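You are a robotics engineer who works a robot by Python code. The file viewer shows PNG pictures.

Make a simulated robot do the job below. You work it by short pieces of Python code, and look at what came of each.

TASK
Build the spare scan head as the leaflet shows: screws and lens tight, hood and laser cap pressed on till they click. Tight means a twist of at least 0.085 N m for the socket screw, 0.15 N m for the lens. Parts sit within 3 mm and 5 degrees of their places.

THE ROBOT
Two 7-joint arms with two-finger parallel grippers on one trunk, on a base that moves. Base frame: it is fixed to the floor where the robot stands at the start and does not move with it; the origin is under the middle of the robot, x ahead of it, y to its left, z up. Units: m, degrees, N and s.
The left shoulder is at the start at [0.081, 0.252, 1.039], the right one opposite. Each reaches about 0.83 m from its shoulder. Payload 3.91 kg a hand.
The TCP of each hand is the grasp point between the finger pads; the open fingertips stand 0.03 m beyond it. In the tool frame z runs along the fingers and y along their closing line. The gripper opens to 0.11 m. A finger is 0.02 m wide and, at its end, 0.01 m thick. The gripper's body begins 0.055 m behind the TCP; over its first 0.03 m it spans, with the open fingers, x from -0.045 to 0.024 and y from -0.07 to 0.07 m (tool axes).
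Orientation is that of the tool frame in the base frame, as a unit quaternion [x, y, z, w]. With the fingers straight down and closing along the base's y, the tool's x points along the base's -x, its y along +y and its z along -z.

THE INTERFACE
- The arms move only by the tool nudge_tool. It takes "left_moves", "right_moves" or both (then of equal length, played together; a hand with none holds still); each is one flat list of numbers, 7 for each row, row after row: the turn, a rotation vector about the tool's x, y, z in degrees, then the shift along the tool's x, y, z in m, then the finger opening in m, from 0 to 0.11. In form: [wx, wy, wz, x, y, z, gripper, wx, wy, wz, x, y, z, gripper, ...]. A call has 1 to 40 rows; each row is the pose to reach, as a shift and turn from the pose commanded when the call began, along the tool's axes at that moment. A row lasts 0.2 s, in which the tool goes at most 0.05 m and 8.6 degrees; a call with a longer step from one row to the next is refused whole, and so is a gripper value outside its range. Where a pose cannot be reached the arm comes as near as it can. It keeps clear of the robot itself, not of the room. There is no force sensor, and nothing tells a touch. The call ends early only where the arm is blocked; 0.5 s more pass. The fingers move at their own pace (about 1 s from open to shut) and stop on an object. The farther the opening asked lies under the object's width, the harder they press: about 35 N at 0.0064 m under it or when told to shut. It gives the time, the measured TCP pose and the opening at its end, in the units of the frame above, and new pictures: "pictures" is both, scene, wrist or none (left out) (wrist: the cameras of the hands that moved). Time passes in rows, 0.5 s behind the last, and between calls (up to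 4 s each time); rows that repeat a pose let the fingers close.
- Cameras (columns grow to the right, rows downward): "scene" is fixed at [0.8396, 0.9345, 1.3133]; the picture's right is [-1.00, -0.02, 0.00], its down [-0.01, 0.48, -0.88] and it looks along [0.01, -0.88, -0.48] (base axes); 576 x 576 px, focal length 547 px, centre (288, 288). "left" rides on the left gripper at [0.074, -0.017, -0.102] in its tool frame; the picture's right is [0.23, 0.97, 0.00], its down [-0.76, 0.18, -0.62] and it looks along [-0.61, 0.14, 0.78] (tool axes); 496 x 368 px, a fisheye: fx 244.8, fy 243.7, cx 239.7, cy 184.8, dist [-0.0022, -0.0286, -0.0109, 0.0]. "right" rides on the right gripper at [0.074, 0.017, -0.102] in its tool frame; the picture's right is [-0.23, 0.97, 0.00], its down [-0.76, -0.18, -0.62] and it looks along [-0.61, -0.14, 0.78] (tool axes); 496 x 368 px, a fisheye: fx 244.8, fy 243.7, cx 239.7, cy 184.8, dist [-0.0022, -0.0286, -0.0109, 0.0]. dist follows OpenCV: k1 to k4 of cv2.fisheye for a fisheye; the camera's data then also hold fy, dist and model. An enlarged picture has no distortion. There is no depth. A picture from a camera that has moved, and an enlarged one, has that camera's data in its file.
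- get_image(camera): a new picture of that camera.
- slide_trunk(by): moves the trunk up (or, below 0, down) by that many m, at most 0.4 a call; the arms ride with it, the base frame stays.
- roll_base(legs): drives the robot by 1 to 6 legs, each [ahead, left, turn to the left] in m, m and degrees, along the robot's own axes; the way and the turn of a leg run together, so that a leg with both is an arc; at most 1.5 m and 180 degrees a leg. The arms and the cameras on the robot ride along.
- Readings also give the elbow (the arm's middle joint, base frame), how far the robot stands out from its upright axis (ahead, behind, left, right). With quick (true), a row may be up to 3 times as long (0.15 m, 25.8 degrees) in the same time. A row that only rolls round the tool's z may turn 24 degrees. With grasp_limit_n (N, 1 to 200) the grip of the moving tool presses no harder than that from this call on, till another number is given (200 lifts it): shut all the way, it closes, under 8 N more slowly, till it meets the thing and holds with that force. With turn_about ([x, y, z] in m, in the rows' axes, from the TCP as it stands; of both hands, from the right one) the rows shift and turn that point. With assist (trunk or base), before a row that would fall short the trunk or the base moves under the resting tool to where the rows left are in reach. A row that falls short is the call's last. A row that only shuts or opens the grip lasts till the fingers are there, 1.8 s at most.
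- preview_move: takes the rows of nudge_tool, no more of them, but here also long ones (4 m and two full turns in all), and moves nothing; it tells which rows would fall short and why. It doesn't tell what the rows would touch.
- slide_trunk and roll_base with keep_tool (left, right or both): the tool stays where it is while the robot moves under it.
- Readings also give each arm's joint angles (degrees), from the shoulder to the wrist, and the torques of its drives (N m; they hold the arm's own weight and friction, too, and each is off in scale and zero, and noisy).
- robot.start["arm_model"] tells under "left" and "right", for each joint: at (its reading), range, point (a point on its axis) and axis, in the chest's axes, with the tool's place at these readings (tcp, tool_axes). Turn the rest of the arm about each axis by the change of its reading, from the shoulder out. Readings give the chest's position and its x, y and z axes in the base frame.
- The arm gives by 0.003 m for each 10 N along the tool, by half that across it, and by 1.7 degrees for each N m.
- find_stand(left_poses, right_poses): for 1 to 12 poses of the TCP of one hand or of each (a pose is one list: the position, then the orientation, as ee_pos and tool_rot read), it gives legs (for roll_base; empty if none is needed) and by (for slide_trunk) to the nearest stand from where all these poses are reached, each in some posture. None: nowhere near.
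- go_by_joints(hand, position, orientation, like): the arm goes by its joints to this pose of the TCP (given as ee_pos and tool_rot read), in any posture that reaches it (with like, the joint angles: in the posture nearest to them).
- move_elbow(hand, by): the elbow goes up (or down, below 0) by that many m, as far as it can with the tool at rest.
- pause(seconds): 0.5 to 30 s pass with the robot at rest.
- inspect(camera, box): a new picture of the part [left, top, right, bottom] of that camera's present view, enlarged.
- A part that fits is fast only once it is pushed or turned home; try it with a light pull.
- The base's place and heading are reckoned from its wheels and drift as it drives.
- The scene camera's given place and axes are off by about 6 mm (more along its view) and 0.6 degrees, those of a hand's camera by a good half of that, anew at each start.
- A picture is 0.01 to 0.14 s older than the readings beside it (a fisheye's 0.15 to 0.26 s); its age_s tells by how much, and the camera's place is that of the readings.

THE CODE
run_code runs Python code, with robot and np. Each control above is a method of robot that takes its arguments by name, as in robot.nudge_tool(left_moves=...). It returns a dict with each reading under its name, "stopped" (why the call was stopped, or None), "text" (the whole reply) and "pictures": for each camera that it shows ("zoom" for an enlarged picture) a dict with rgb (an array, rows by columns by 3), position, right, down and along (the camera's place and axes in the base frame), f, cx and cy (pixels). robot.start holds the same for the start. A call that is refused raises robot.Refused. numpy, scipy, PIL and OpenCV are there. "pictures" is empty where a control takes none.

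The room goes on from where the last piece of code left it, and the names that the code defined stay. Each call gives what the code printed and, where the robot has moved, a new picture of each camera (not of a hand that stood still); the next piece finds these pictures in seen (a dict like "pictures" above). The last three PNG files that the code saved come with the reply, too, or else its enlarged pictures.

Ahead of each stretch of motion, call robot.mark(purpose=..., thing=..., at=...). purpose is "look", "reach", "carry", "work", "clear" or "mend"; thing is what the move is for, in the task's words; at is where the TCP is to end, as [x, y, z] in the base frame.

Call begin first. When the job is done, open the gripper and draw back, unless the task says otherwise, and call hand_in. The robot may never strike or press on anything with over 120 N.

Request:
begin()

```text
The code runs in /workdir/runs/start0.
clock: 0.0
left_ee_pos: [0.4859, 0.2164, 1.0718]
left_tool_rot: [0.0, 1.0, 0.0, 0.0]
left_grip_width: 0.1101
left_joint angles: [140.0, 41.0, -72.8, 98.2, -72.2, 115.2, -116.8]
left_joint torques: [17.01, -1.24, 5.2, -2.59, 0.13, 0.12, -0.12]
left_elbow: [0.3352, 0.4479, 1.1255]
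right_ee_pos: [0.386, -0.1923, 1.0174]
right_tool_rot: [0.0, 1.0, 0.0, 0.0]
right_grip_width: 0.11
right_joint angles: [126.3, 43.7, -59.4, 124.0, -68.8, 115.2, -94.3]
right_joint torques: [13.61, -1.55, 6.47, -0.36, -0.14, 0.15, -0.12]
right_elbow: [0.3366, -0.4614, 1.0636]
trunk travel left (down, up): [-0.3, 0.214]
robot x, y, heading: [-0.0001, -0.0019, -0.1]
stands out: [0.536, 0.316, 0.524, 0.539]
chest position: [0.0637, -0.0007, 1.0488]
chest axes: [[0.8328, 0.0, -0.5536], [0.0, 1.0, 0.0], [0.5536, 0.0, 0.8328]]
at 0 s; pictures: scene, right, left
```

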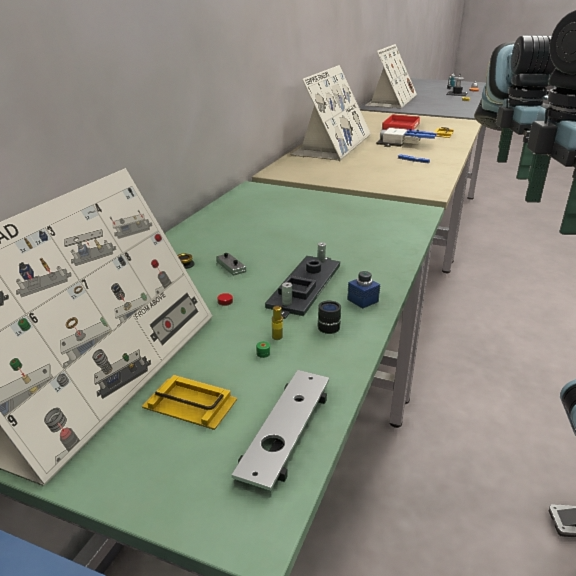

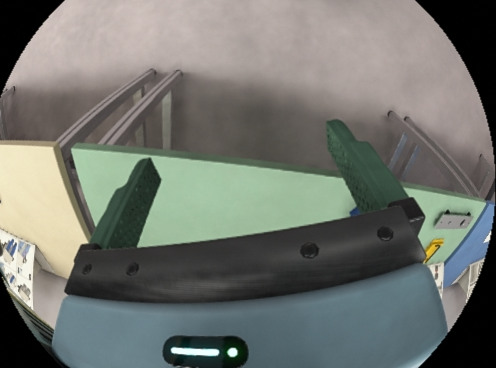

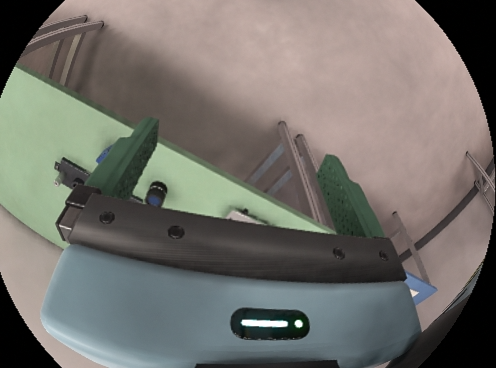

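```python
from PIL import Image
import cv2
print(robot.start.keys())
for k,v in robot.start.items():
    if k not in('pictures','text'): print(k,v)
for k,v in robot.start['pictures'].items():
    print(k,{a:b for a,b in v.items() if a!='rgb'})
def zoom(cam,box,name=None):
    r=robot.inspect(camera=cam,box=box)
    p=r['pictures']['zoom']
    if name: Image.fromarray(p['rgb']).save(name)
    return p
p=zoom('scene',[0,160,220,380],'a.png'); print(p['rgb'].shape,{a:b for a,b in p.items() if a!='rgb'})
p=zoom('scene',[0,290,220,510],'b.png')
p=zoom('scene',[170,220,400,450],'c.png')
```

```text
dict_keys(['stopped', 'text', 'clock', 'left_ee_pos', 'left_tool_rot', 'left_grip_width', 'left_joint angles', 'left_joint torques', 'left_elbow', 'right_ee_pos', 'right_tool_rot', 'right_grip_width', 'right_joint angles', 'right_joint torques', 'right_elbow', 'trunk travel left (down, up)', 'robot x, y, heading', 'stands out', 'chest position', 'chest axes', 'pictures', 'arm_model'])
stopped None
clock 0.0
left_ee_pos [0.4859, 0.2164, 1.0718]
left_tool_rot [0.0, 1.0, 0.0, 0.0]
left_grip_width 0.1101
left_joint angles [140.0, 41.0, -72.8, 98.2, -72.2, 115.2, -116.8]
left_joint torques [17.01, -1.24, 5.2, -2.59, 0.13, 0.12, -0.12]
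left_elbow [0.3352, 0.4479, 1.1255]
right_ee_pos [0.386, -0.1923, 1.0174]
right_tool_rot [0.0, 1.0, 0.0, 0.0]
right_grip_width 0.11
right_joint angles [126.3, 43.7, -59.4, 124.0, -68.8, 115.2, -94.3]
right_joint torques [13.61, -1.55, 6.47, -0.36, -0.14, 0.15, -0.12]
right_elbow [0.3366, -0.4614, 1.0636]
trunk travel left (down, up) [-0.3, 0.214]
robot x, y, heading [-0.0001, -0.0019, -0.1]
stands out [0.536, 0.316, 0.524, 0.539]
chest position [0.0637, -0.0007, 1.0488]
chest axes [[0.8328, 0.0, -0.5536], [0.0, 1.0, 0.0], [0.5536, 0.0, 0.8328]]
arm_model {'left': {'at': [140.04, 40.97, -72.84, 98.18, -72.18, 115.16, -116.84], 'range': [[-66.0, 170.0], [-23.0, 147.0], [-147.0, 147.0], [2.0, 144.0], [-164.0, 164.0], [-115.0, 115.0], [-172.0, 172.0]], 'point': [[0.02, 0.182, 0.0], [0.02, 0.252, 0.0], [0.0684, 0.3175, 0.0578], [0.1867, 0.4486, 0.2127], [0.2122, 0.3856, 0.2898], [0.2342, 0.217, 0.4111], [0.2646, 0.2169, 0.3653]], 'axis': [[0.0, -1.0, 0.0], [-0.7665, 0.0, 0.6422], [-0.4849, -0.6557, -0.5787], [0.8566, -0.2228, -0.4653], [-0.1054, 0.8073, -0.5806], [0.7429, 0.452, 0.4937], [-0.5535, 0.0001, 0.8329]], 'slides': [False, False, False, False, False, False, False], 'tcp': [0.3394, 0.2169, 0.2529], 'tool_axes': [[-0.8329, -0.0007, -0.5535], [-0.0005, 1.0, -0.0004], [0.5535, -0.0001, -0.8329]]}, 'right': {'at': [126.31, 43.67, -59.44, 124.0, -68.77, 115.16, -94.35], 'range': [[-66.0, 170.0], [-23.0, 147.0], [-147.0, 147.0], [2.0, 144.0], [-164.0, 164.0], [-115.0, 115.0], [-172.0, 172.0]], 'point': [[0.02, -0.182, 0.0], [0.02, -0.252, 0.0], [0.0782, -0.3209, 0.0428], [0.2193, -0.4631, 0.1654], [0.2193, -0.3811, 0.2274], [0.182, -0.1926, 0.3093], [0.2125, -0.1926, 0.2635]], 'axis': [[0.0, -1.0, 0.0], [0.5921, 0.0, -0.8058], [0.5829, -0.6905, 0.4283], [-0.7928, -0.3678,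 0.486], [-0.1783, 0.9025, 0.392], [-0.8303, 0.0758, -0.5521], [0.5537, 0.0, -0.8327]], 'slides': [False, False, False, False, False, False, False], 'tcp': [0.2872, -0.1926, 0.151], 'tool_axes': [[-0.8327, 0.0, -0.5537], [0.0, 1.0, 0.0], [0.5537, 0.0, -0.8327]]}}
scene {'position': array([0.8396, 0.9345, 1.3133]), 'right': array([-0.9999, -0.0156,  0.    ]), 'down': array([-0.0075,  0.4785, -0.878 ]), 'along': array([ 0.0137, -0.8779, -0.4786]), 'f': 547.2, 'cx': 288.0, 'cy': 288.0, 'age_s': 0.058}
right {'position': array([ 0.3128, -0.175 ,  1.1185]), 'right': array([0.2277, 0.9738, 0.0014]), 'down': array([ 0.762 , -0.179 ,  0.6223]), 'along': array([ 0.6062, -0.1407, -0.7827]), 'f': 244.8, 'cx': 239.7, 'cy': 184.8, 'fy': 243.7, 'dist': array([-0.0022, -0.0286, -0.0109,  0.    ]), 'model': 'fisheye', 'age_s': 0.21}
left {'position': array([0.4131, 0.1988, 1.1733]), 'right': array([-0.2271,  0.9739,  0.001 ]), 'down': array([0.7624, 0.1771, 0.6225]), 'along': array([ 0.606 ,  0.1422, -0.7826]), 'f': 244.8, 'cx': 239.7, 'cy': 184.8, 'fy': 243.7, 'dist': array([-0.0022, -0.0286, -0.0109,  0.    ]), 'model': 'fisheye', 'age_s': 0.243}
(576, 576, 3) {'position': array([0.8396, 0.9345, 1.3133]), 'right': array([-0.9999, -0.0156,  0.    ]), 'down': array([-0.0075,  0.4785, -0.878 ]), 'along': array([ 0.0137, -0.8779, -0.4786]), 'f': 1432.8, 'cx': 754.0, 'cy': 335.1, 'age_s': 0.058}
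at 0 s; pictures: a.png, b.png, c.png
```

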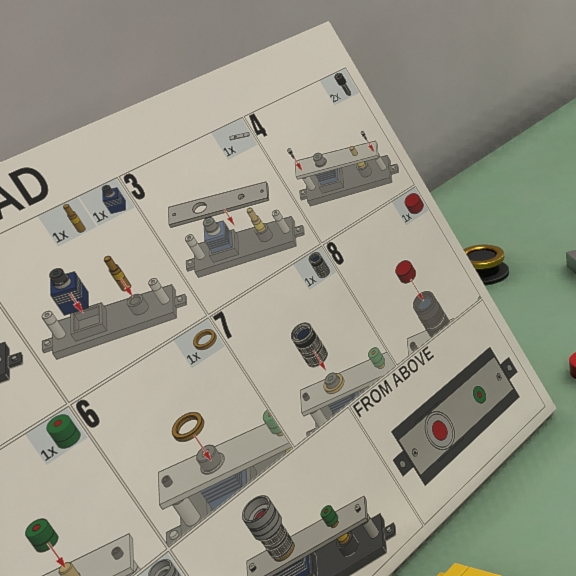

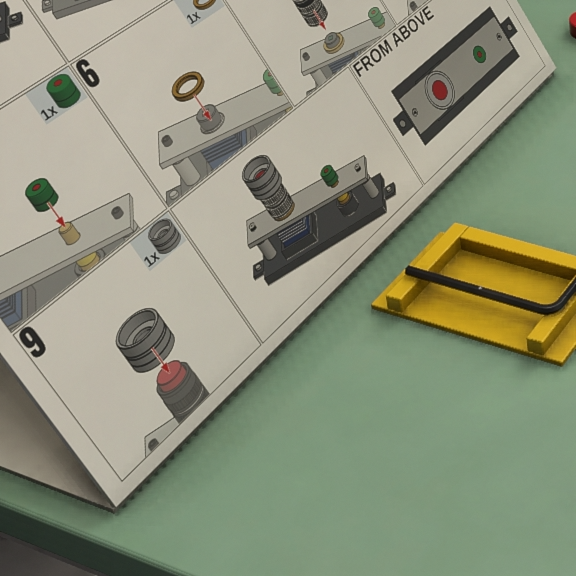

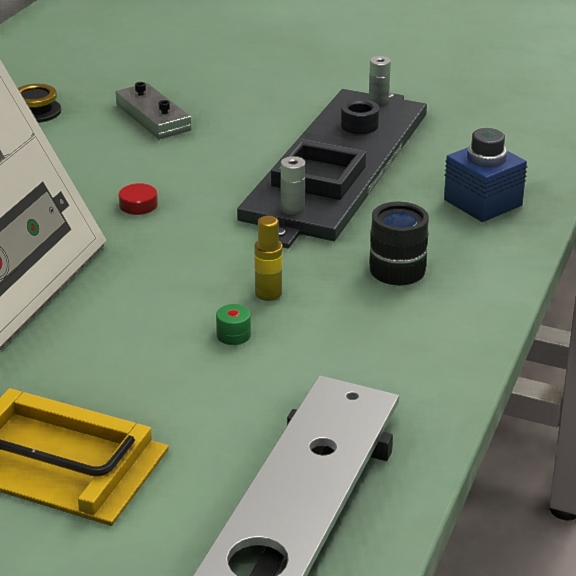

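```python
p=zoom('scene',[0,200,96,296],'a.png')
p=zoom('scene',[40,180,136,276],'b.png')
p=zoom('scene',[80,165,176,261],'c.png')
```

```text
at 0 s; pictures: a.png, b.png, c.png
```

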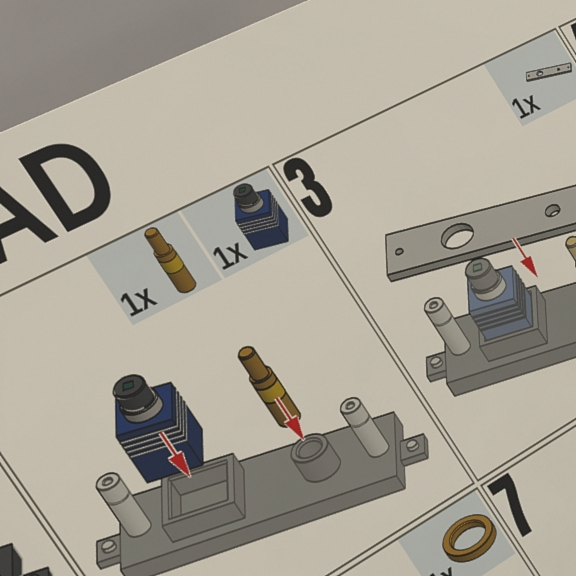

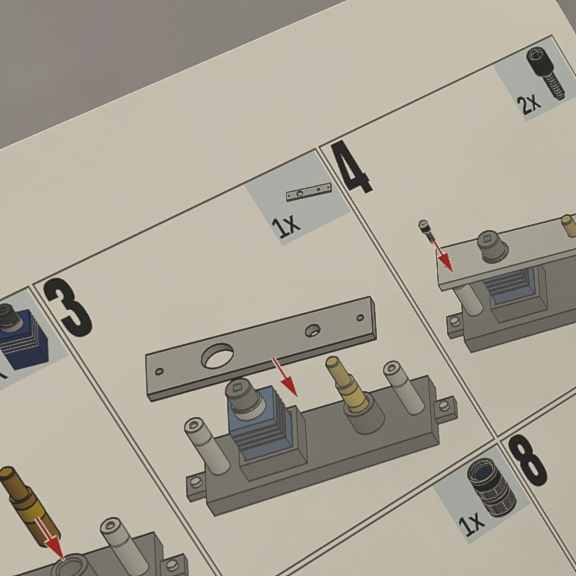

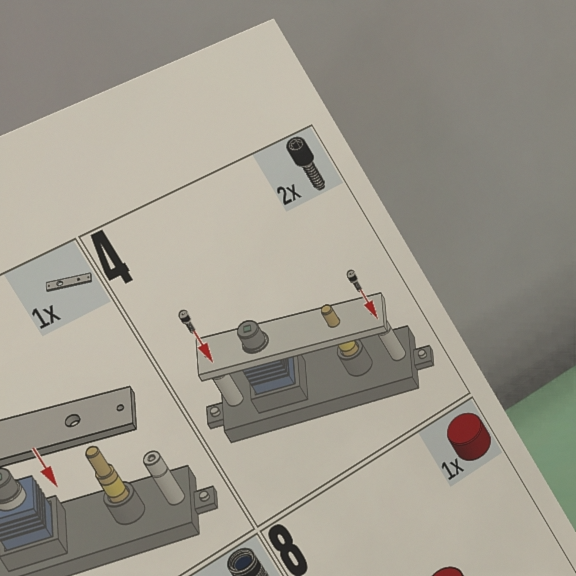

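```python
p=zoom('scene',[0,290,120,410],'a.png')
p=zoom('scene',[90,220,210,340],'b.png')
p=zoom('scene',[70,300,190,420],'c.png')
```

```text
at 0 s; pictures: a.png, b.png, c.png
```

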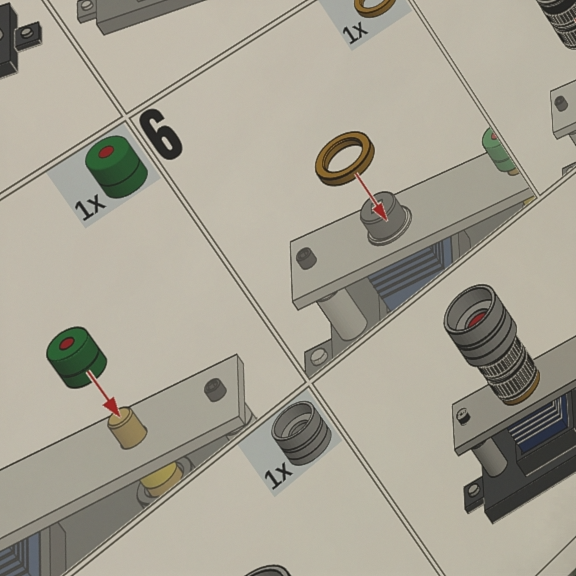

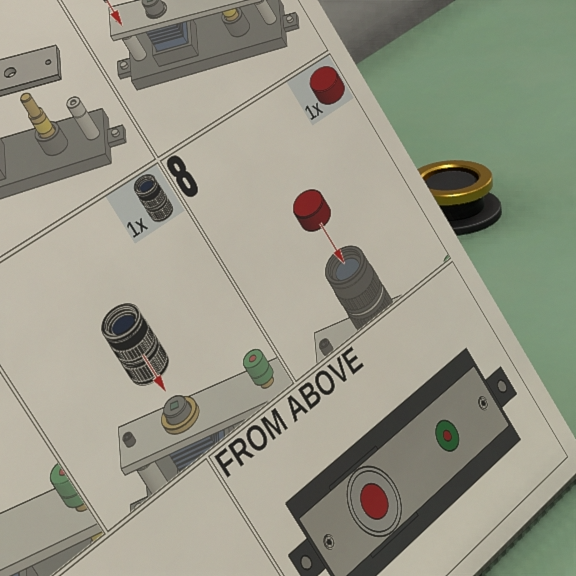

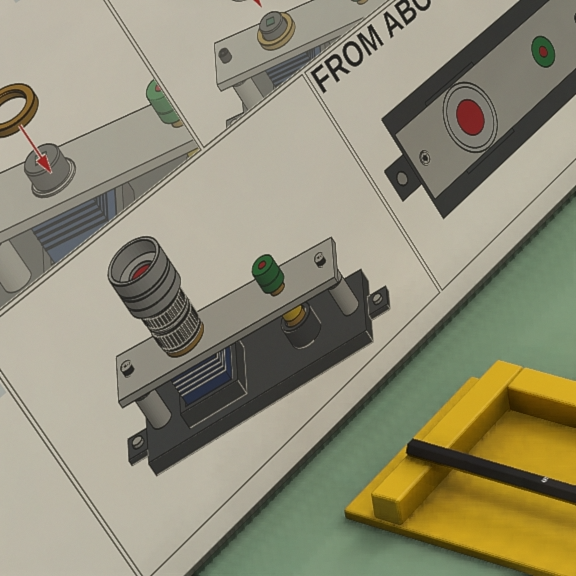

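```python
p=zoom('scene',[160,225,256,321],'a.png')
p=zoom('scene',[255,230,351,326],'b.png')
p=zoom('scene',[295,255,391,351],'c.png')
```

```text
at 0 s; pictures: a.png, b.png, c.png
```

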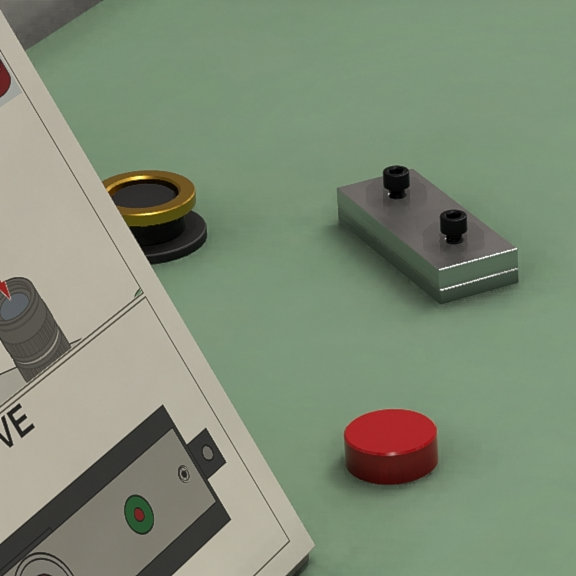

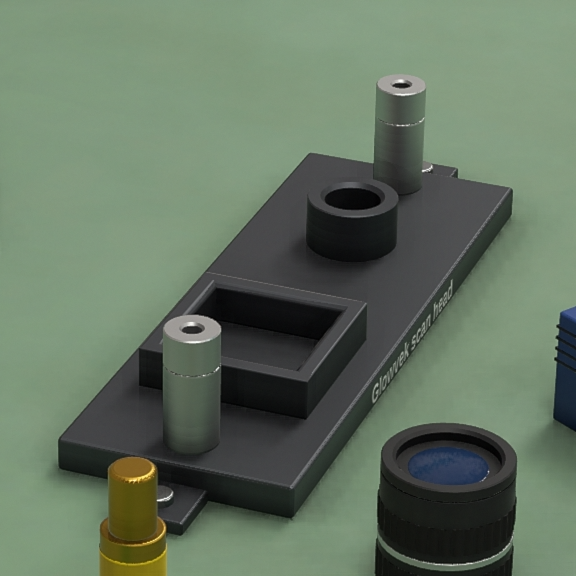

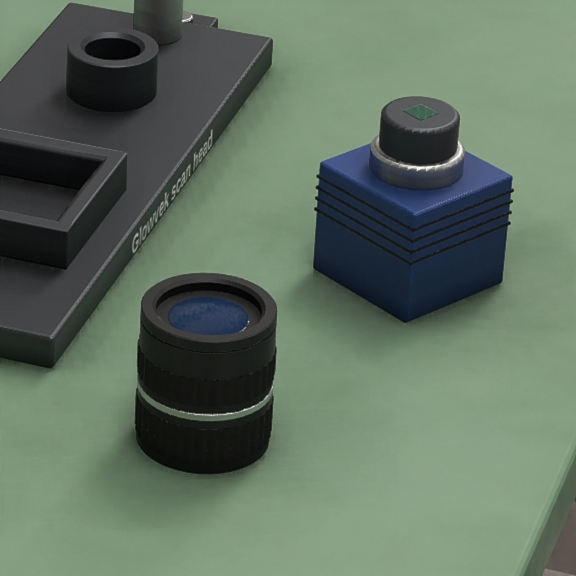

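```python
p=zoom('scene',[135,350,245,460],'a.png')
p=zoom('scene',[215,360,355,500],'b.png')
p=zoom('scene',[225,280,321,376],'c.png')
```

```text
at 0 s; pictures: a.png, b.png, c.png
```

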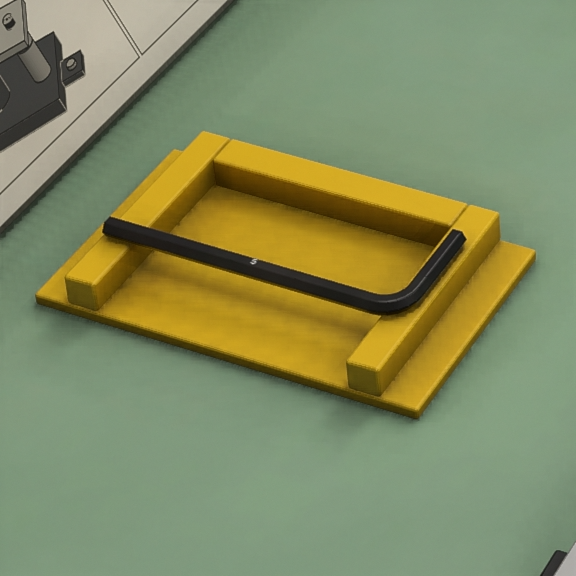

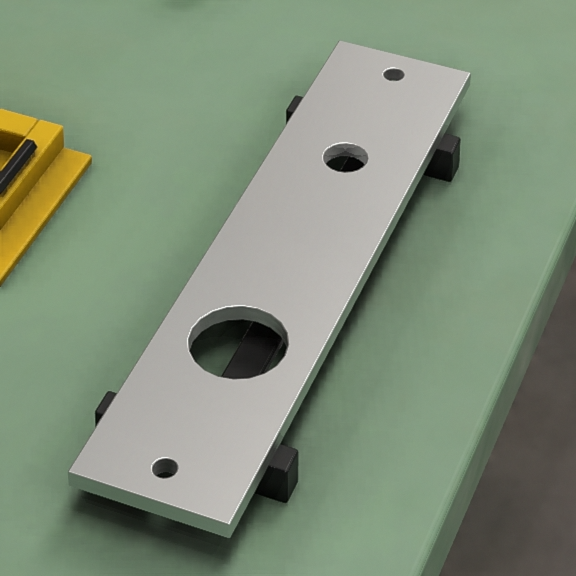

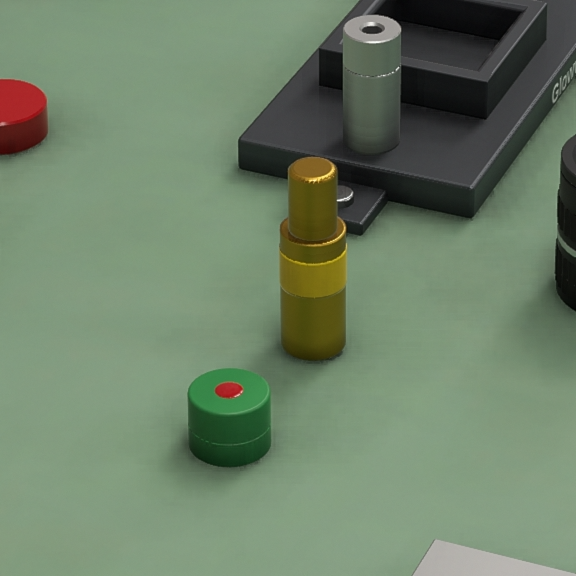

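```python
pl=zoom('left',[20,100,200,280],'a.png'); print({a:b for a,b in pl.items() if a!='rgb'}, pl['rgb'].shape)
pr=zoom('right',[376,160,496,280],'b.png'); print({a:b for a,b in pr.items() if a!='rgb'})
p=zoom('scene',[0,160,576,576],'c.png'); print({a:b for a,b in p.items() if a!='rgb'}, p['rgb'].shape)
```

```text
{'position': array([0.4131, 0.1988, 1.1733]), 'right': array([-0.2271,  0.9739,  0.001 ]), 'down': array([0.7624, 0.1771, 0.6225]), 'along': array([ 0.606 ,  0.1422, -0.7826]), 'f': 366.6, 'cx': 555.8, 'cy': 231.2, 'age_s': 0.243} (496, 496, 3)
{'position': array([ 0.3128, -0.175 ,  1.1185]), 'right': array([0.2277, 0.9738, 0.0014]), 'down': array([ 0.762 , -0.179 ,  0.6223]), 'along': array([ 0.6062, -0.1407, -0.7827]), 'f': 115.6, 'cx': 247.8, 'cy': 247.8, 'age_s': 0.21}
{'position': array([0.8396, 0.9345, 1.3133]), 'right': array([-0.9999, -0.0156,  0.    ]), 'down': array([-0.0075,  0.4785, -0.878 ]), 'along': array([ 0.0137, -0.8779, -0.4786]), 'f': 547.2, 'cx': 288.0, 'cy': 288.0, 'age_s': 0.058} (576, 576, 3)
at 0 s; pictures: a.png, b.png, c.png
```

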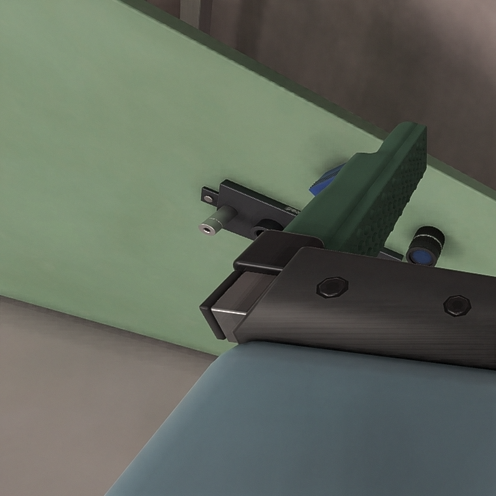

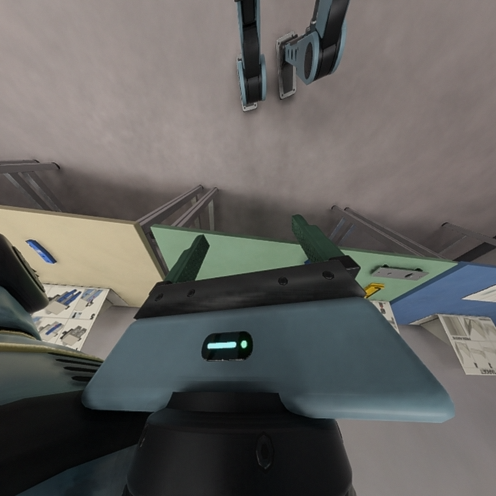

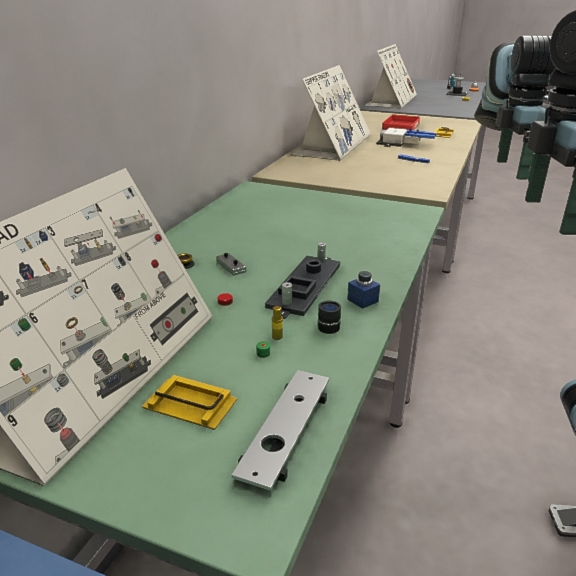

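```python
from scipy.spatial.transform import Rotation as Rot
np.set_printoptions(precision=4,suppress=True,linewidth=150)
def ray(p,u,v):
    if p.get('model')=='fisheye':
        K=np.array([[p['f'],0,p['cx']],[0,p['fy'],p['cy']],[0,0,1.]])
        x,y=cv2.fisheye.undistortPoints(np.array([[[u,v]]],float),K,np.array(p['dist'],float).reshape(4,1))[0,0]
    else:
        x,y=(u-p['cx'])/p['f'],(v-p['cy'])/p['f']
    d=np.array(p['right'])*x+np.array(p['down'])*y+np.array(p['along'])
    return np.array(p['position'],float),d/np.linalg.norm(d)
def onz(p,u,v,z):
    o,d=ray(p,u,v); return o+d*(z-o[2])/d[2]
def tri(obs):
    A=np.zeros((3,3));b=np.zeros(3)
    rs=[ray(*o) for o in obs]
    for o,d in rs:
        M=np.eye(3)-np.outer(d,d);A+=M;b+=M@o
    X=np.linalg.solve(A,b)
    return X,[float(np.linalg.norm(np.cross(X-o,d))) for o,d in rs]
def proj(p,X):
    X=np.atleast_2d(np.array(X,float))-np.array(p['position'])
    c=np.stack([X@np.array(p['right']),X@np.array(p['down']),X@np.array(p['along'])],1)
    if p.get('model')=='fisheye':
        r=np.hypot(c[:,0],c[:,1])+1e-12;th=np.arctan2(r,c[:,2]);k=p['dist']
        td=th*(1+k[0]*th**2+k[1]*th**4+k[2]*th**6+k[3]*th**8)
        return np.stack([p['f']*td*c[:,0]/r+p['cx'],p['fy']*td*c[:,1]/r+p['cy']],1)
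    return np.stack([p['f']*c[:,0]/c[:,2]+p['cx'],p['f']*c[:,1]/c[:,2]+p['cy']],1)
S=robot.start['pictures']['scene']
zb=zoom('scene',[255,230,351,326]); zc=zoom('scene',[295,255,391,351])
l1=zoom('left',[45,150,105,210],'a.png'); l2=zoom('left',[125,165,185,225],'b.png')
print(tri([(zb,401,85),(pl,207,229)]))
print(tri([(zc,208,309),(pl,422,256)]))
```

```text
(array([ 0.7813, -0.1549,  0.8241]), [0.004343546893428261, 0.004343546893428466])
(array([0.776 , 0.0987, 0.8164]), [0.004865289067649281, 0.004865289067649226])
at 0 s; pictures: a.png, b.png
```

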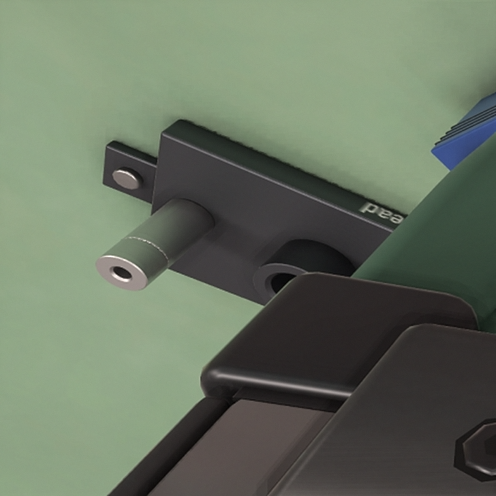

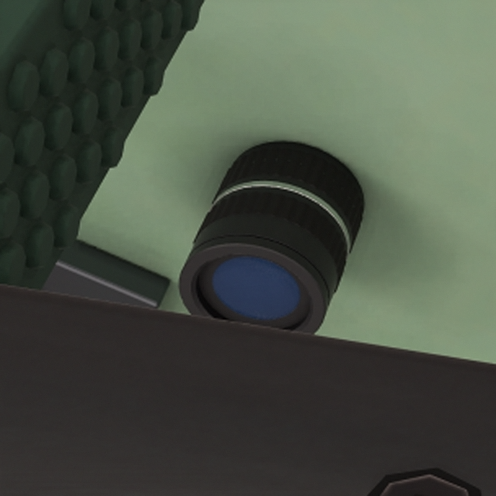

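```python
zt=0.772
def show(n,X): print(n,np.round(X,4))
for n,(u,v) in dict(tab_far_left=(247,181),tab_far_right=(443,207),tab_near_right=(287,574),tab_near_left=(0,488),leaf_r=(213,320),leaf_l=(44,484)).items(): show(n,onz(S,u,v,zt))
za=zoom('scene',[160,225,256,321]); zd=zoom('scene',[135,350,245,460]); ze=zoom('scene',[215,360,355,500]); zf=zoom('scene',[225,280,321,376])
def vert(p,uvb,uvt,zb_):
    # bottom point on plane, then height of top
    B=onz(p,*uvb,zb_); o,d=ray(p,*uvt)
    t=np.dot(B[:2]-o[:2],d[:2])/np.dot(d[:2],d[:2]); return B,(o+d*t)[2]-zb_
show('base corner',onz(zb,294,517,zt));show('base corner',onz(zb,59,468,zt));show('base corner',onz(zb,512,215,zt))
print('base h',vert(zb,(294,517),(294,488),zt))
print('post near',vert(zb,(191,439),(191,329),zt+0.01))
print('post far',vert(zb,(399,183),(401,85),zt+0.01))
print('lens',vert(zc,(203,433),(208,309),zt))
print('cam corner',vert(zc,(407,322),(414,217),zt)); show('cam c2',onz(zc,314,270,zt)); show('cam c3',onz(zc,503,283,zt))
print('laser',vert(zf,(313,340),(313,170),zt))
print('cap',vert(zf,(230,441),(229,390),zt))
print('filter',vert(za,(391,460),(391,432),zt))
print('screwblock',vert(za,(441,303),(440,268),zt))
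print('ring',vert(za,(150,233),(145,193),zt))
for uv in [(394,74),(345,157),(238,342),(164,467),(340,41),(470,73),(231,525),(69,474)]: show('plate',onz(ze,*uv,zt+0.02))
for uv in [(107,226),(395,305),(460,235)]: show('key',onz(zd,*uv,zt+0.018))
for uv in [(36,302),(418,417),(535,260)]: show('tray',onz(zd,*uv,zt))
```

```text
tab_far_left [ 0.9985 -0.7768  0.772 ]
tab_far_right [ 0.4228 -0.5454  0.772 ]
tab_near_right [0.8463 0.572  0.772 ]
tab_near_left [1.2033 0.4641 0.772 ]
leaf_r [0.9931 0.0686 0.772 ]
leaf_l [1.1514 0.457  0.772 ]
base corner [0.8231 0.0522 0.772 ]
base corner [0.8987 0.0232 0.772 ]
base corner [ 0.7399 -0.1636  0.772 ]
base h (array([0.8231, 0.0522, 0.772 ]), np.float64(0.010639277156513582))
post near (array([0.8561, 0.0211, 0.782 ]), np.float64(0.04017912888725783))
post far (array([ 0.782 , -0.1696,  0.782 ]), np.float64(0.03981482932886116))
lens (array([0.7782, 0.0899, 0.772 ]), np.float64(0.04380208291326104))
cam corner (array([0.7092, 0.0228, 0.772 ]), np.float64(0.038617033385566435))
cam c2 [ 0.7364 -0.0104  0.772 ]
cam c3 [ 0.675  -0.0028  0.772 ]
laser (array([0.8715, 0.1225, 0.772 ]), np.float64(0.05851351294626861))
cap (array([0.8933, 0.1741, 0.772 ]), np.float64(0.01738871014543486))
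filter (array([ 0.9784, -0.0001,  0.772 ]), np.float64(0.010555272630263901))
screwblock (array([ 0.9735, -0.1129,  0.772 ]), np.float64(0.014056495773596911))
ring (array([ 1.0885, -0.1683,  0.772 ]), np.float64(0.016601635390420144))
plate [0.8152 0.2652 0.792 ]
plate [0.8335 0.3125 0.792 ]
plate [0.8677 0.4029 0.792 ]
plate [0.8877 0.4545 0.792 ]
plate [0.8353 0.2454 0.792 ]
plate [0.7869 0.2641 0.792 ]
plate [0.8668 0.4758 0.792 ]
plate [0.9158 0.4576 0.792 ]
key [1.0453 0.3022 0.79  ]
key [0.9594 0.3341 0.79  ]
key [0.9453 0.3046 0.79  ]
tray [1.0649 0.3137 0.772 ]
tray [0.9512 0.3578 0.772 ]
tray [0.9261 0.2936 0.772 ]
at 0 s; pictures: 025_zoom.png, 026_zoom.png, 027_zoom.png
```

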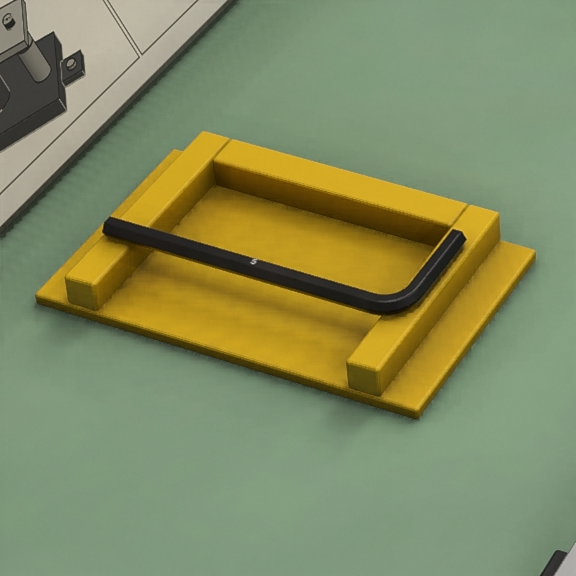

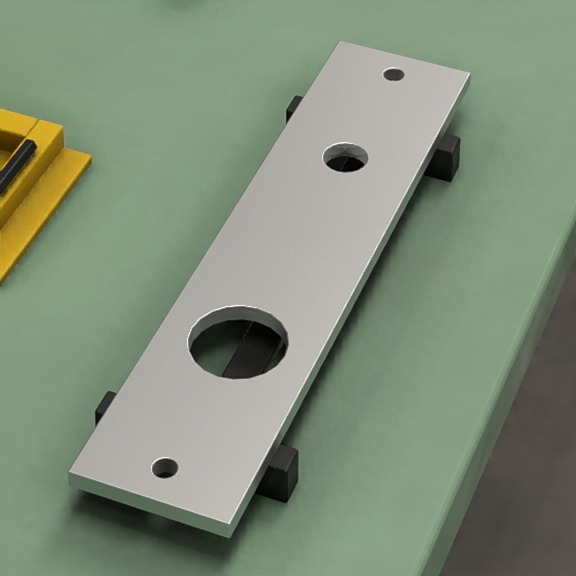

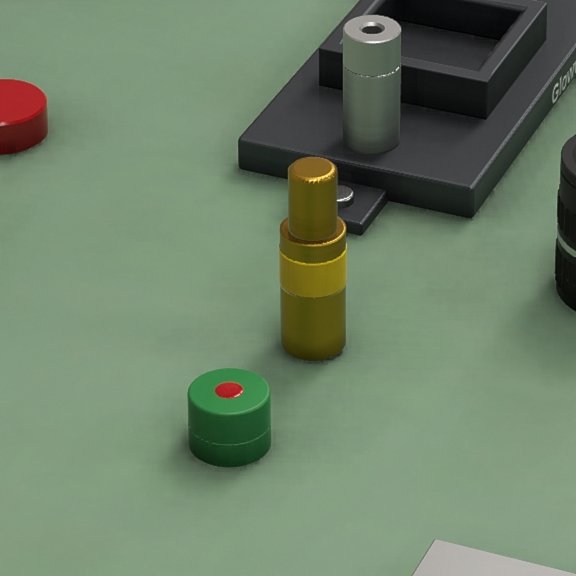

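```python
from scipy.optimize import least_squares
AM=robot.start['arm_model']
def fk(hand,q,chest=None):
    m=AM[hand]; R=np.eye(3); t=np.zeros(3); pts=[]
    for i in range(7):
        a=np.array(m['axis'][i]);a=a/np.linalg.norm(a);p=np.array(m['point'][i])
        pts.append(R@p+t)
        Ri=Rot.from_rotvec(a*np.radians(q[i]-m['at'][i])).as_matrix()
        t=R@(p-Ri@p)+t; R=R@Ri
    P=R@np.array(m['tcp'])+t; A=R@np.array(m['tool_axes']).T
    if chest is not None:
        c,C=chest; P=c+C@P; A=C@A; pts=[c+C@x for x in pts]
    return P,A,pts
def chest_of(r): return np.array(r['chest position']),np.array(r['chest axes']).T
CH0=chest_of(robot.start)
print(fk('left',robot.start['left_joint angles'],CH0)[:2])
def ik(hand,P,A,chest,q0=None,w=0.0005):
    m=AM[hand]; rg=np.array(m['range']); q0=np.clip(np.array(q0 if q0 is not None else m['at'],float),rg[:,0]+.5,rg[:,1]-.5)
    def f(q):
        p,a,_=fk(hand,q,chest)
        return np.r_[(p-P)*10,Rot.from_matrix(a@A.T).as_rotvec()*2,w*0.1*(q-q0)]
    s=least_squares(f,q0,bounds=(rg[:,0],rg[:,1]),max_nfev=60)
    p,a,pts=fk(hand,s.x,chest)
    return s.x,np.linalg.norm(p-P),np.degrees(np.linalg.norm(Rot.from_matrix(a@A.T).as_rotvec())),pts
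def down(yaw,tilt=0):
    # fingers down; yaw about base z (0: closing along base y, camera on robot side); tilt>0: fingers point ahead
    return (Rot.from_euler('z',yaw,degrees=True)*Rot.from_euler('y',-tilt,degrees=True)*Rot.from_quat([0,1,0,0])).as_matrix()
TH=-20.8; eu=np.array([np.cos(np.radians(TH)),np.sin(np.radians(TH)),0]); ev=np.array([-eu[1],eu[0],0])
o,d=ray(S,126,169); t=(0.416-o@ev)/(d@ev); X=o+d*t; print('leaflet top',X@eu,X@ev,X[2])
T=dict(cam=(0.662,0.244,0.82,0),pocket=(0.792,0.27,0.83,0),laser=(0.771,0.423,0.84,0),sock=(0.792,0.17,0.85,0),plate=(0.668,0.638,0.81,-90),plateP=(0.792,0.22,0.85,-90),scr=(0.97,0.218,0.82,0),postR=(0.792,0.118,0.86,0),postL=(0.792,0.323,0.86,0),cap=(0.774,0.479,0.805,0),ring=(1.077,0.228,0.81,0),lens=(0.696,0.36,0.82,0),filt=(0.915,0.346,0.805,0),key=(0.822,0.651,0.81,0),hood=(1.03,0.33,0.81,0),top=(0.792,0.27,0.95,0))
for u0,v0 in [(0.38,0.28),(0.42,0.28)]:
    print('stand',u0,v0)
    for n,(u,v,z,yaw) in T.items():
        s=n
        for h in('left','right'):
            q,e,a,pts=ik(h,np.array([u-u0,v-v0,z]),down(yaw),CH0)
            s+=f'  | {h[0]} {e*1000:.0f}mm {a:.0f}deg {np.round(q).astype(int)}'
        print(s)
```

```text
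(array([0.4863, 0.2165, 1.0714]), array([[-1.0001, -0.0015, -0.0003],
       [-0.0016,  1.    ,  0.0002],
       [ 0.0003,  0.0002, -1.0001]]))
leaflet top 1.05354065521762 0.41600000000000004 1.0425954305222949
stand 0.38 0.28
cam  | l 0mm 0deg [120   4 -93 124 -95  90 -59]  | r 0mm 0deg [ 106   16  -83  136 -100  103  -62]
pocket  | l 0mm 0deg [118  13 -87 109 -95  93 -85]  | r 0mm 0deg [112  16 -81 111 -99  99 -86]
laser  | l 0mm 0deg [117  41 -84 129 -93  94 -92]  | r 0mm 0deg [117 -10 -85  88 -97  96 -83]
sock  | l 0mm 0deg [122  -4 -88  91 -92  92 -85]  | r 0mm 0deg [111  33 -76 123 -95 102 -92]
plate  | l 63mm 21deg [ 156   56 -147  144 -103   74 -172]  | r 83mm 21deg [ 111  -23  -90   83 -105   72   16]
plateP  | l 2mm 1deg [ 124    5  -90  102  -90   90 -172]  | r 0mm 0deg [110  24 -75 118 -97 104   1]
scr  | l 0mm 0deg [ 120   -6  -90   53  -93   88 -121]  | r 0mm 0deg [ 116   15  -82   75  -99   94 -121]
postR  | l 0mm 0deg [124 -13 -88  80 -90  92 -87]  | r 0mm 0deg [110  42 -73 126 -93 102 -98]
postL  | l 0mm 0deg [120  22 -84 116 -91  95 -87]  | r 0mm 0deg [116   7 -81 103 -95 100 -84]
cap  | l 0mm 0deg [ 113   52  -87  131  -98   90 -101]  | r 0mm 0deg [115 -20 -89  73 -99  92 -87]
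ring  | l 24mm 6deg [ 119  -21  -81   11 -102   81 -148]  | r 4mm 1deg [ 120  -13  -86   11  -95   86 -156]
lens  | l 0mm 0deg [113  28 -86 137 -98  96 -72]  | r 0mm 0deg [ 111   -2  -86  112 -100   99  -68]
filt  | l 0mm 0deg [ 117   21  -88   91  -96   90 -111]  | r 0mm 0deg [ 115   -1  -85   71 -100   92 -109]
key  | l 0mm 0deg [ 117   74  -89  118  -94   86 -136]  | r 90mm 22deg [ 115  -23  -90   64 -101   67  -93]
hood  | l 0mm 0deg [ 120    5  -90   50  -93   88 -134]  | r 2mm 0deg [ 120  -23  -88   11  -94   87 -146]
top  | l 0mm 0deg [132  12 -80 106 -79  99 -85]  | r 0mm 0deg [124  14 -73 108 -84 106 -85]
stand 0.42 0.28
cam  | l 0mm 0deg [121   0 -94 129 -95  89 -51]  | r 0mm 0deg [ 105   12  -84  141 -100  105  -53]
pocket  | l 0mm 0deg [121  13 -91 116 -93  90 -77]  | r 0mm 0deg [111  15 -81 118 -99 101 -79]
laser  | l 0mm 0deg [116  42 -84 137 -93  95 -85]  | r 0mm 0deg [116 -11 -85  94 -97  97 -75]
sock  | l 0mm 0deg [122  -4 -88  98 -92  92 -77]  | r 0mm 0deg [110  33 -75 130 -94 103 -85]
plate  | l 76mm 24deg [ 154   55 -147  144 -100   75 -172]  | r 87mm 22deg [ 108  -23  -90   87 -107   73   20]
plateP  | l 0mm 0deg [ 121    4  -87  108  -92   93 -167]  | r 0mm 0deg [108  23 -75 125 -97 105   9]
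scr  | l 0mm 0deg [ 120   -1  -89   68  -94   89 -111]  | r 0mm 0deg [ 114   19  -81   86  -99   95 -113]
postR  | l 0mm 0deg [124 -13 -88  87 -90  92 -80]  | r 0mm 0deg [109  43 -72 134 -92 103 -91]
postL  | l 0mm 0deg [120  22 -84 123 -90  95 -79]  | r 0mm 0deg [115   6 -81 110 -95 101 -77]
cap  | l 0mm 0deg [112  54 -87 139 -99  91 -95]  | r 0mm 0deg [ 114  -20  -89   80 -100   93  -80]
ring  | l 5mm 1deg [ 120  -23  -91   11  -91   85 -147]  | r 0mm 0deg [ 118    3  -84   46  -98   90 -137]
lens  | l 0mm 0deg [112  25 -87 143 -98  97 -63]  | r 0mm 0deg [ 110   -4  -87  117 -100  100  -60]
filt  | l 0mm 0deg [ 116   24  -88  100  -97   90 -103]  | r 0mm 0deg [ 114    1  -85   81 -100   93 -101]
key  | l 0mm 0deg [ 117   79  -90  126  -95   85 -133]  | r 87mm 22deg [ 114  -23  -90   69 -101   68  -88]
hood  | l 0mm 0deg [ 119   11  -89   67  -94   88 -124]  | r 0mm 0deg [ 118   -7  -86   47  -98   90 -126]
top  | l 0mm 0deg [133  12 -80 113 -77  97 -78]  | r 0mm 0deg [124  14 -72 115 -81 106 -77]
at 0 s; pictures: none, as the robot has not moved
```

```python
def uv2b(u,v,z): return u*eu+v*ev+np.array([0,0,z])
T['plate']=(0.668,0.638,0.81,90);T['plateP']=(0.792,0.22,0.85,90)
for x0,y0 in [(0.43,0.0),(0.45,-0.03)]:
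    print('stand',x0,y0)
    for n,(u,v,z,yaw) in T.items():
        s=n
        for h in('left','right'):
            q,e,a,pts=ik(h,uv2b(u,v,z)-np.array([x0,y0,0]),down(yaw+TH),CH0)
            s+=f'  | {h[0]} {e*1000:.0f}mm {a:.0f}deg {np.round(q).astype(int)}'
        print(s)
def pose(P,A): return list(map(float,P))+list(map(float,Rot.from_matrix(A).as_quat()))
L=[pose(uv2b(*T[n][:3]),down(T[n][3]+TH)) for n in('laser','plate','plateP','cap','lens','key','postL','postR')]
R=[pose(uv2b(*T[n][:3]),down(T[n][3]+TH)) for n in('cam','scr','ring','postL','postR','hood')]
print(robot.find_stand(left_poses=L,right_poses=R)['text'])
```

```text
stand 0.43 0.0
cam  | l 0mm 0deg [114   8 -89 130 -97  95 -79]  | r 0mm 0deg [ 106   10  -83  132 -101  104  -39]
pocket  | l 0mm 0deg [ 118   10  -88  107  -95   93 -104]  | r 0mm 0deg [110  19 -79 115 -99 101 -65]
laser  | l 0mm 0deg [ 118   36  -85  118  -93   94 -119]  | r 0mm 0deg [116  -7 -84  83 -98  96 -70]
sock  | l 0mm 0deg [122  -6 -88  96 -92  92 -98]  | r 0mm 0deg [109  36 -74 132 -94 103 -66]
plate  | l 0mm 0deg [116  75 -89 123 -95  86 -63]  | r 81mm 21deg [ 115  -23  -90   66 -101   69 -159]
plateP  | l 0mm 0deg [120   2 -86 102 -93  95 -11]  | r 0mm 0deg [ 113   27  -79  124  -95  101 -154]
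scr  | l 0mm 0deg [ 121  -18  -91   44  -92   88 -138]  | r 0mm 0deg [ 112   30  -78   92 -100   96  -99]
postR  | l 0mm 0deg [124 -15 -88  88 -90  92 -98]  | r 0mm 0deg [109  46 -71 138 -91 103 -68]
postL  | l 0mm 0deg [ 121   18  -85  110  -91   95 -109]  | r 0mm 0deg [115  10 -79 104 -96 101 -66]
cap  | l 0mm 0deg [ 115   43  -87  115  -97   90 -129]  | r 0mm 0deg [ 115  -17  -87   64 -100   91  -78]
ring  | l 42mm 11deg [ 119  -23  -90   25  -94   76 -152]  | r 0mm 0deg [ 116   20  -82   60  -99   91 -120]
lens  | l 0mm 0deg [ 115   31  -87  132  -97   94 -100]  | r 0mm 0deg [ 111   -2  -84  106 -101   99  -53]
filt  | l 0mm 0deg [ 118    9  -90   79  -95   88 -131]  | r 0mm 0deg [ 113    9  -83   79 -101   93  -91]
key  | l 0mm 0deg [ 117   51  -87   90  -94   88 -161]  | r 82mm 20deg [117 -23 -90  47 -98  68 -89]
hood  | l 3mm 1deg [ 120  -23  -90   11  -92   86 -167]  | r 0mm 0deg [ 117    5  -84   51  -99   90 -114]
top  | l 0mm 0deg [ 131    9  -80  104  -80   99 -104]  | r 0mm 0deg [124  17 -73 112 -83 106 -63]
stand 0.45 -0.03
cam  | l 0mm 0deg [113  12 -89 137 -98  97 -76]  | r 0mm 0deg [110   3 -87 130 -99 101 -34]
pocket  | l 0mm 0deg [ 118   15  -87  115  -95   93 -101]  | r 0mm 0deg [110  14 -81 114 -99 101 -60]
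laser  | l 0mm 0deg [ 118   42  -85  124  -93   94 -119]  | r 0mm 0deg [117 -12 -84  80 -98  96 -68]
sock  | l 0mm 0deg [121  -2 -88 105 -92  93 -94]  | r 0mm 0deg [109  30 -76 132 -94 103 -59]
plate  | l 0mm 0deg [117  82 -91 125 -95  85 -68]  | r 98mm 24deg [ 114  -23  -90   69 -102   66 -157]
plateP  | l 0mm 0deg [124   7 -90 111 -89  90  -7]  | r 0mm 0deg [ 113   22  -80  124  -94  101 -148]
scr  | l 0mm 0deg [ 120   -9  -90   61  -93   89 -130]  | r 0mm 0deg [ 112   27  -79   95 -100   97  -93]
postR  | l 0mm 0deg [123 -11 -88  98 -90  93 -92]  | r 0mm 0deg [109  39 -73 140 -91 104 -60]
postL  | l 0mm 0deg [ 120   24  -84  118  -91   95 -107]  | r 0mm 0deg [116   5 -80 103 -96 101 -62]
cap  | l 0mm 0deg [ 115   49  -87  121  -97   89 -129]  | r 0mm 0deg [115 -23 -88  60 -99  91 -77]
ring  | l 23mm 6deg [ 120  -23  -90   24  -94   81 -154]  | r 0mm 0deg [ 115   20  -81   66 -100   92 -114]
lens  | l 0mm 0deg [114  37 -87 139 -97  94 -99]  | r 0mm 0deg [ 111   -8  -86  102 -101   98  -50]
filt  | l 0mm 0deg [ 117   16  -89   88  -96   89 -128]  | r 0mm 0deg [ 113    6  -83   80 -101   94  -86]
key  | l 0mm 0deg [ 117   56  -87   94  -94   88 -163]  | r 93mm 23deg [117 -23 -90  51 -99  65 -85]
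hood  | l 0mm 0deg [ 120   -6  -91   43  -92   87 -151]  | r 0mm 0deg [ 117    4  -84   55  -99   91 -109]
top  | l 0mm 0deg [ 131   14  -79  112  -79   99 -101]  | r 0mm 0deg [125  12 -73 111 -82 105 -59]
legs: [[0.525, -0.15, 0.0], [0.0, 0.0, 15.0]]
by: 0.1
at 0 s; pictures: scene
```

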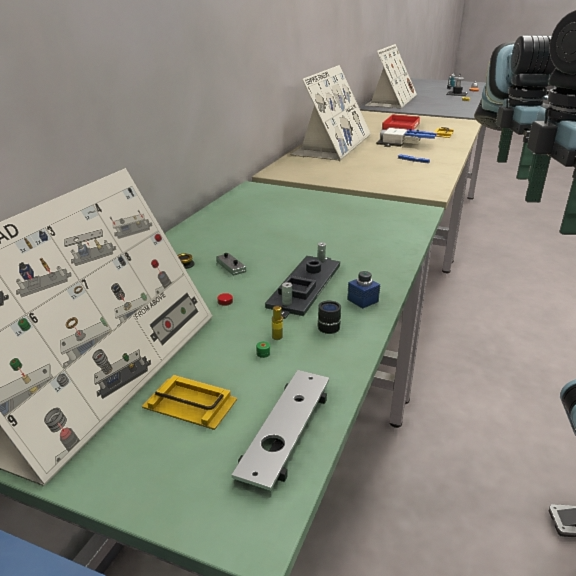

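```python
def chk(h,n,x0,y0,yaw=None):
    u,v,z,yw=T[n]
    if yaw is not None: yw=yaw
    r=robot.find_stand(**{h+'_poses':[pose(uv2b(u,v,z)-np.array([x0,y0,0]),down(yw+TH))]})
    return r.get('legs'),r.get('by')
for n in T:
    print(n,'L',chk('left',n,0.43,0),'R',chk('right',n,0.43,0,yaw=-90 if 'plate' in n else None))
```

```text
cam L ([], 0.0) R ([], 0.0)
pocket L ([], 0.0) R ([], 0.0)
laser L ([], 0.0) R ([], 0.0)
sock L ([], 0.1) R ([], 0.0)
plate L ([], 0.0) R ([[0.075, 0.225, 0.0]], 0.0)
plateP L ([], 0.0) R ([], 0.0)
scr L ([[0.075, -0.075, 0.0]], 0.0) R ([], 0.0)
postR L ([], 0.1) R ([], 0.0)
postL L ([], 0.0) R ([], 0.0)
cap L ([], 0.0) R ([[0.0, 0.0, 15.0]], 0.0)
ring L ([[0.15, -0.15, 0.0]], 0.0) R ([[0.075, 0.0, 0.0]], 0.0)
lens L ([], 0.0) R ([], 0.0)
filt L ([], -0.1) R ([], -0.1)
key L ([], 0.0) R ([[0.225, 0.15, 0.0]], 0.0)
hood L ([[0.15, -0.075, 0.0]], 0.0) R ([[0.075, 0.075, 0.0]], 0.0)
top L ([], 0.0) R ([], 0.0)
at 0 s; pictures: scene
```

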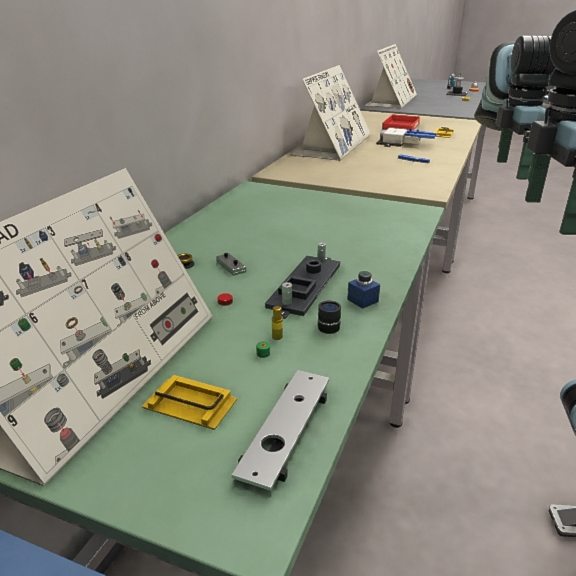

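```python
def meas(r,h): return np.array(r[h+'_ee_pos'],float),Rot.from_quat(r[h+'_tool_rot']).as_matrix()
def row(P0,A0,P,A,g): return list(np.degrees(Rot.from_matrix(A0.T@A).as_rotvec()))+list(A0.T@(P-P0))+[g]
def prev(h,n,x0,y0,yaw=None,tilt=0):
    u,v,z,yw=T[n]
    if yaw is not None: yw=yaw
    P0,A0=meas(robot.start,h)
    P=uv2b(u,v,z)-np.array([x0,y0,0]);A=down(yw+TH,tilt)
    rows=row(P0,A0,P+[0,0,0.08],A,0.06)+row(P0,A0,P,A,0.06)
    r=robot.preview_move(**{h+'_moves':[float(x) for x in rows]})
    return r['text']
for x0,y0 in[(0.45,-0.03)]:
  for h,n in [('left','sock'),('left','postR'),('left','filt'),('right','filt'),('right','ring'),('right','hood'),('left','plate'),('left','plateP'),('right','cam'),('left','cam'),('right','postR'),('right','laser'),('left','lens'),('left','key')]:
    print(h,n,prev(h,n,x0,y0))
```

```text
left sock left hand would fall short: row 2 (row 2: the arm would meet the other arm; short by 0.082 m and 0.0 degrees; the last pose is in reach with the trunk moved by -0.05 m; with assist the robot looks for a place from which the rows are in reach)
left postR left hand would fall short: row 1, 2 (row 1: the arm would meet the other arm; short by 0.05 m and 2.0 degrees; the last pose is in reach with the trunk moved by 0.1 m; with assist the robot looks for a place from which the rows are in reach)
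left filt every row is in reach
right filt every row is in reach
right ring every row is in reach
right hood every row is in reach
left plate every row is in reach
left plateP every row is in reach
right cam right hand would fall short: row 1 (row 1: the arm would meet the robot's body; short by 0.076 m and 5.0 degrees; another posture of the arm reaches the last pose; with assist the robot looks for a place from which the rows are in reach)
left cam left hand would fall short: row 1 (row 1: the arm would meet the robot's body; short by 0.066 m and 4.0 degrees; another posture of the arm reaches the last pose; with assist the robot looks for a place from which the rows are in reach)
right postR every row is in reach
right laser every row is in reach
left lens every row is in reach
left key every row is in reach
at 0 s; pictures: scene
```

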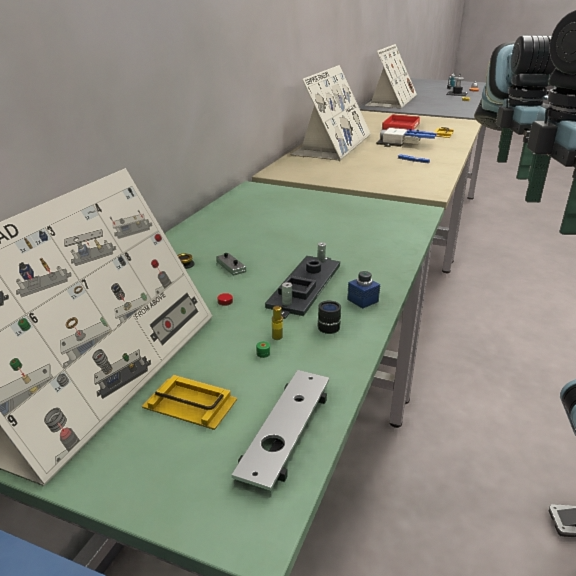

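```python
for x0,y0 in[(0.43,-0.02),(0.41,-0.02),(0.39,-0.02)]:
  for h,n,yw,tl in [('right','cam',-52-TH,0),('right','cam',38-TH,0),('left','cam',38-TH,0),('left','cam',-52-TH,0),('right','ring',0,0),('right','ring',0,15),('right','hood',0,0),('right','hood',0,15),('right','scr',0,0)]:
    print(x0,h,n,round(yw+TH),tl,prev(h,n,x0,y0,yw,tl)[:130])
```

```text
0.43 right cam -52 0 every row is in reach
0.43 right cam 38 0 every row is in reach
0.43 left cam 38 0 every row is in reach
0.43 left cam -52 0 every row is in reach
0.43 right ring -21 0 every row is in reach
0.43 right ring -21 15 every row is in reach
0.43 right hood -21 0 every row is in reach
0.43 right hood -21 15 every row is in reach
0.43 right scr -21 0 every row is in reach
0.41 right cam -52 0 every row is in reach
0.41 right cam 38 0 every row is in reach
0.41 left cam 38 0 every row is in reach
0.41 left cam -52 0 every row is in reach
0.41 right ring -21 0 every row is in reach
0.41 right ring -21 15 every row is in reach
0.41 right hood -21 0 every row is in reach
0.41 right hood -21 15 every row is in reach
0.41 right scr -21 0 every row is in reach
0.39 right cam -52 0 every row is in reach
0.39 right cam 38 0 every row is in reach
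0.39 left cam 38 0 every row is in reach
0.39 left cam -52 0 every row is in reach
0.39 right ring -21 0 every row is in reach
0.39 right ring -21 15 every row is in reach
0.39 right hood -21 0 right hand would fall short: row 1, 2 (row 1: the arm is stretched; short by 0.006 m and 0.0 degrees; the last pose is in reach wi
0.39 right hood -21 15 every row is in reach
0.39 right scr -21 0 every row is in reach
at 0 s; pictures: scene
```

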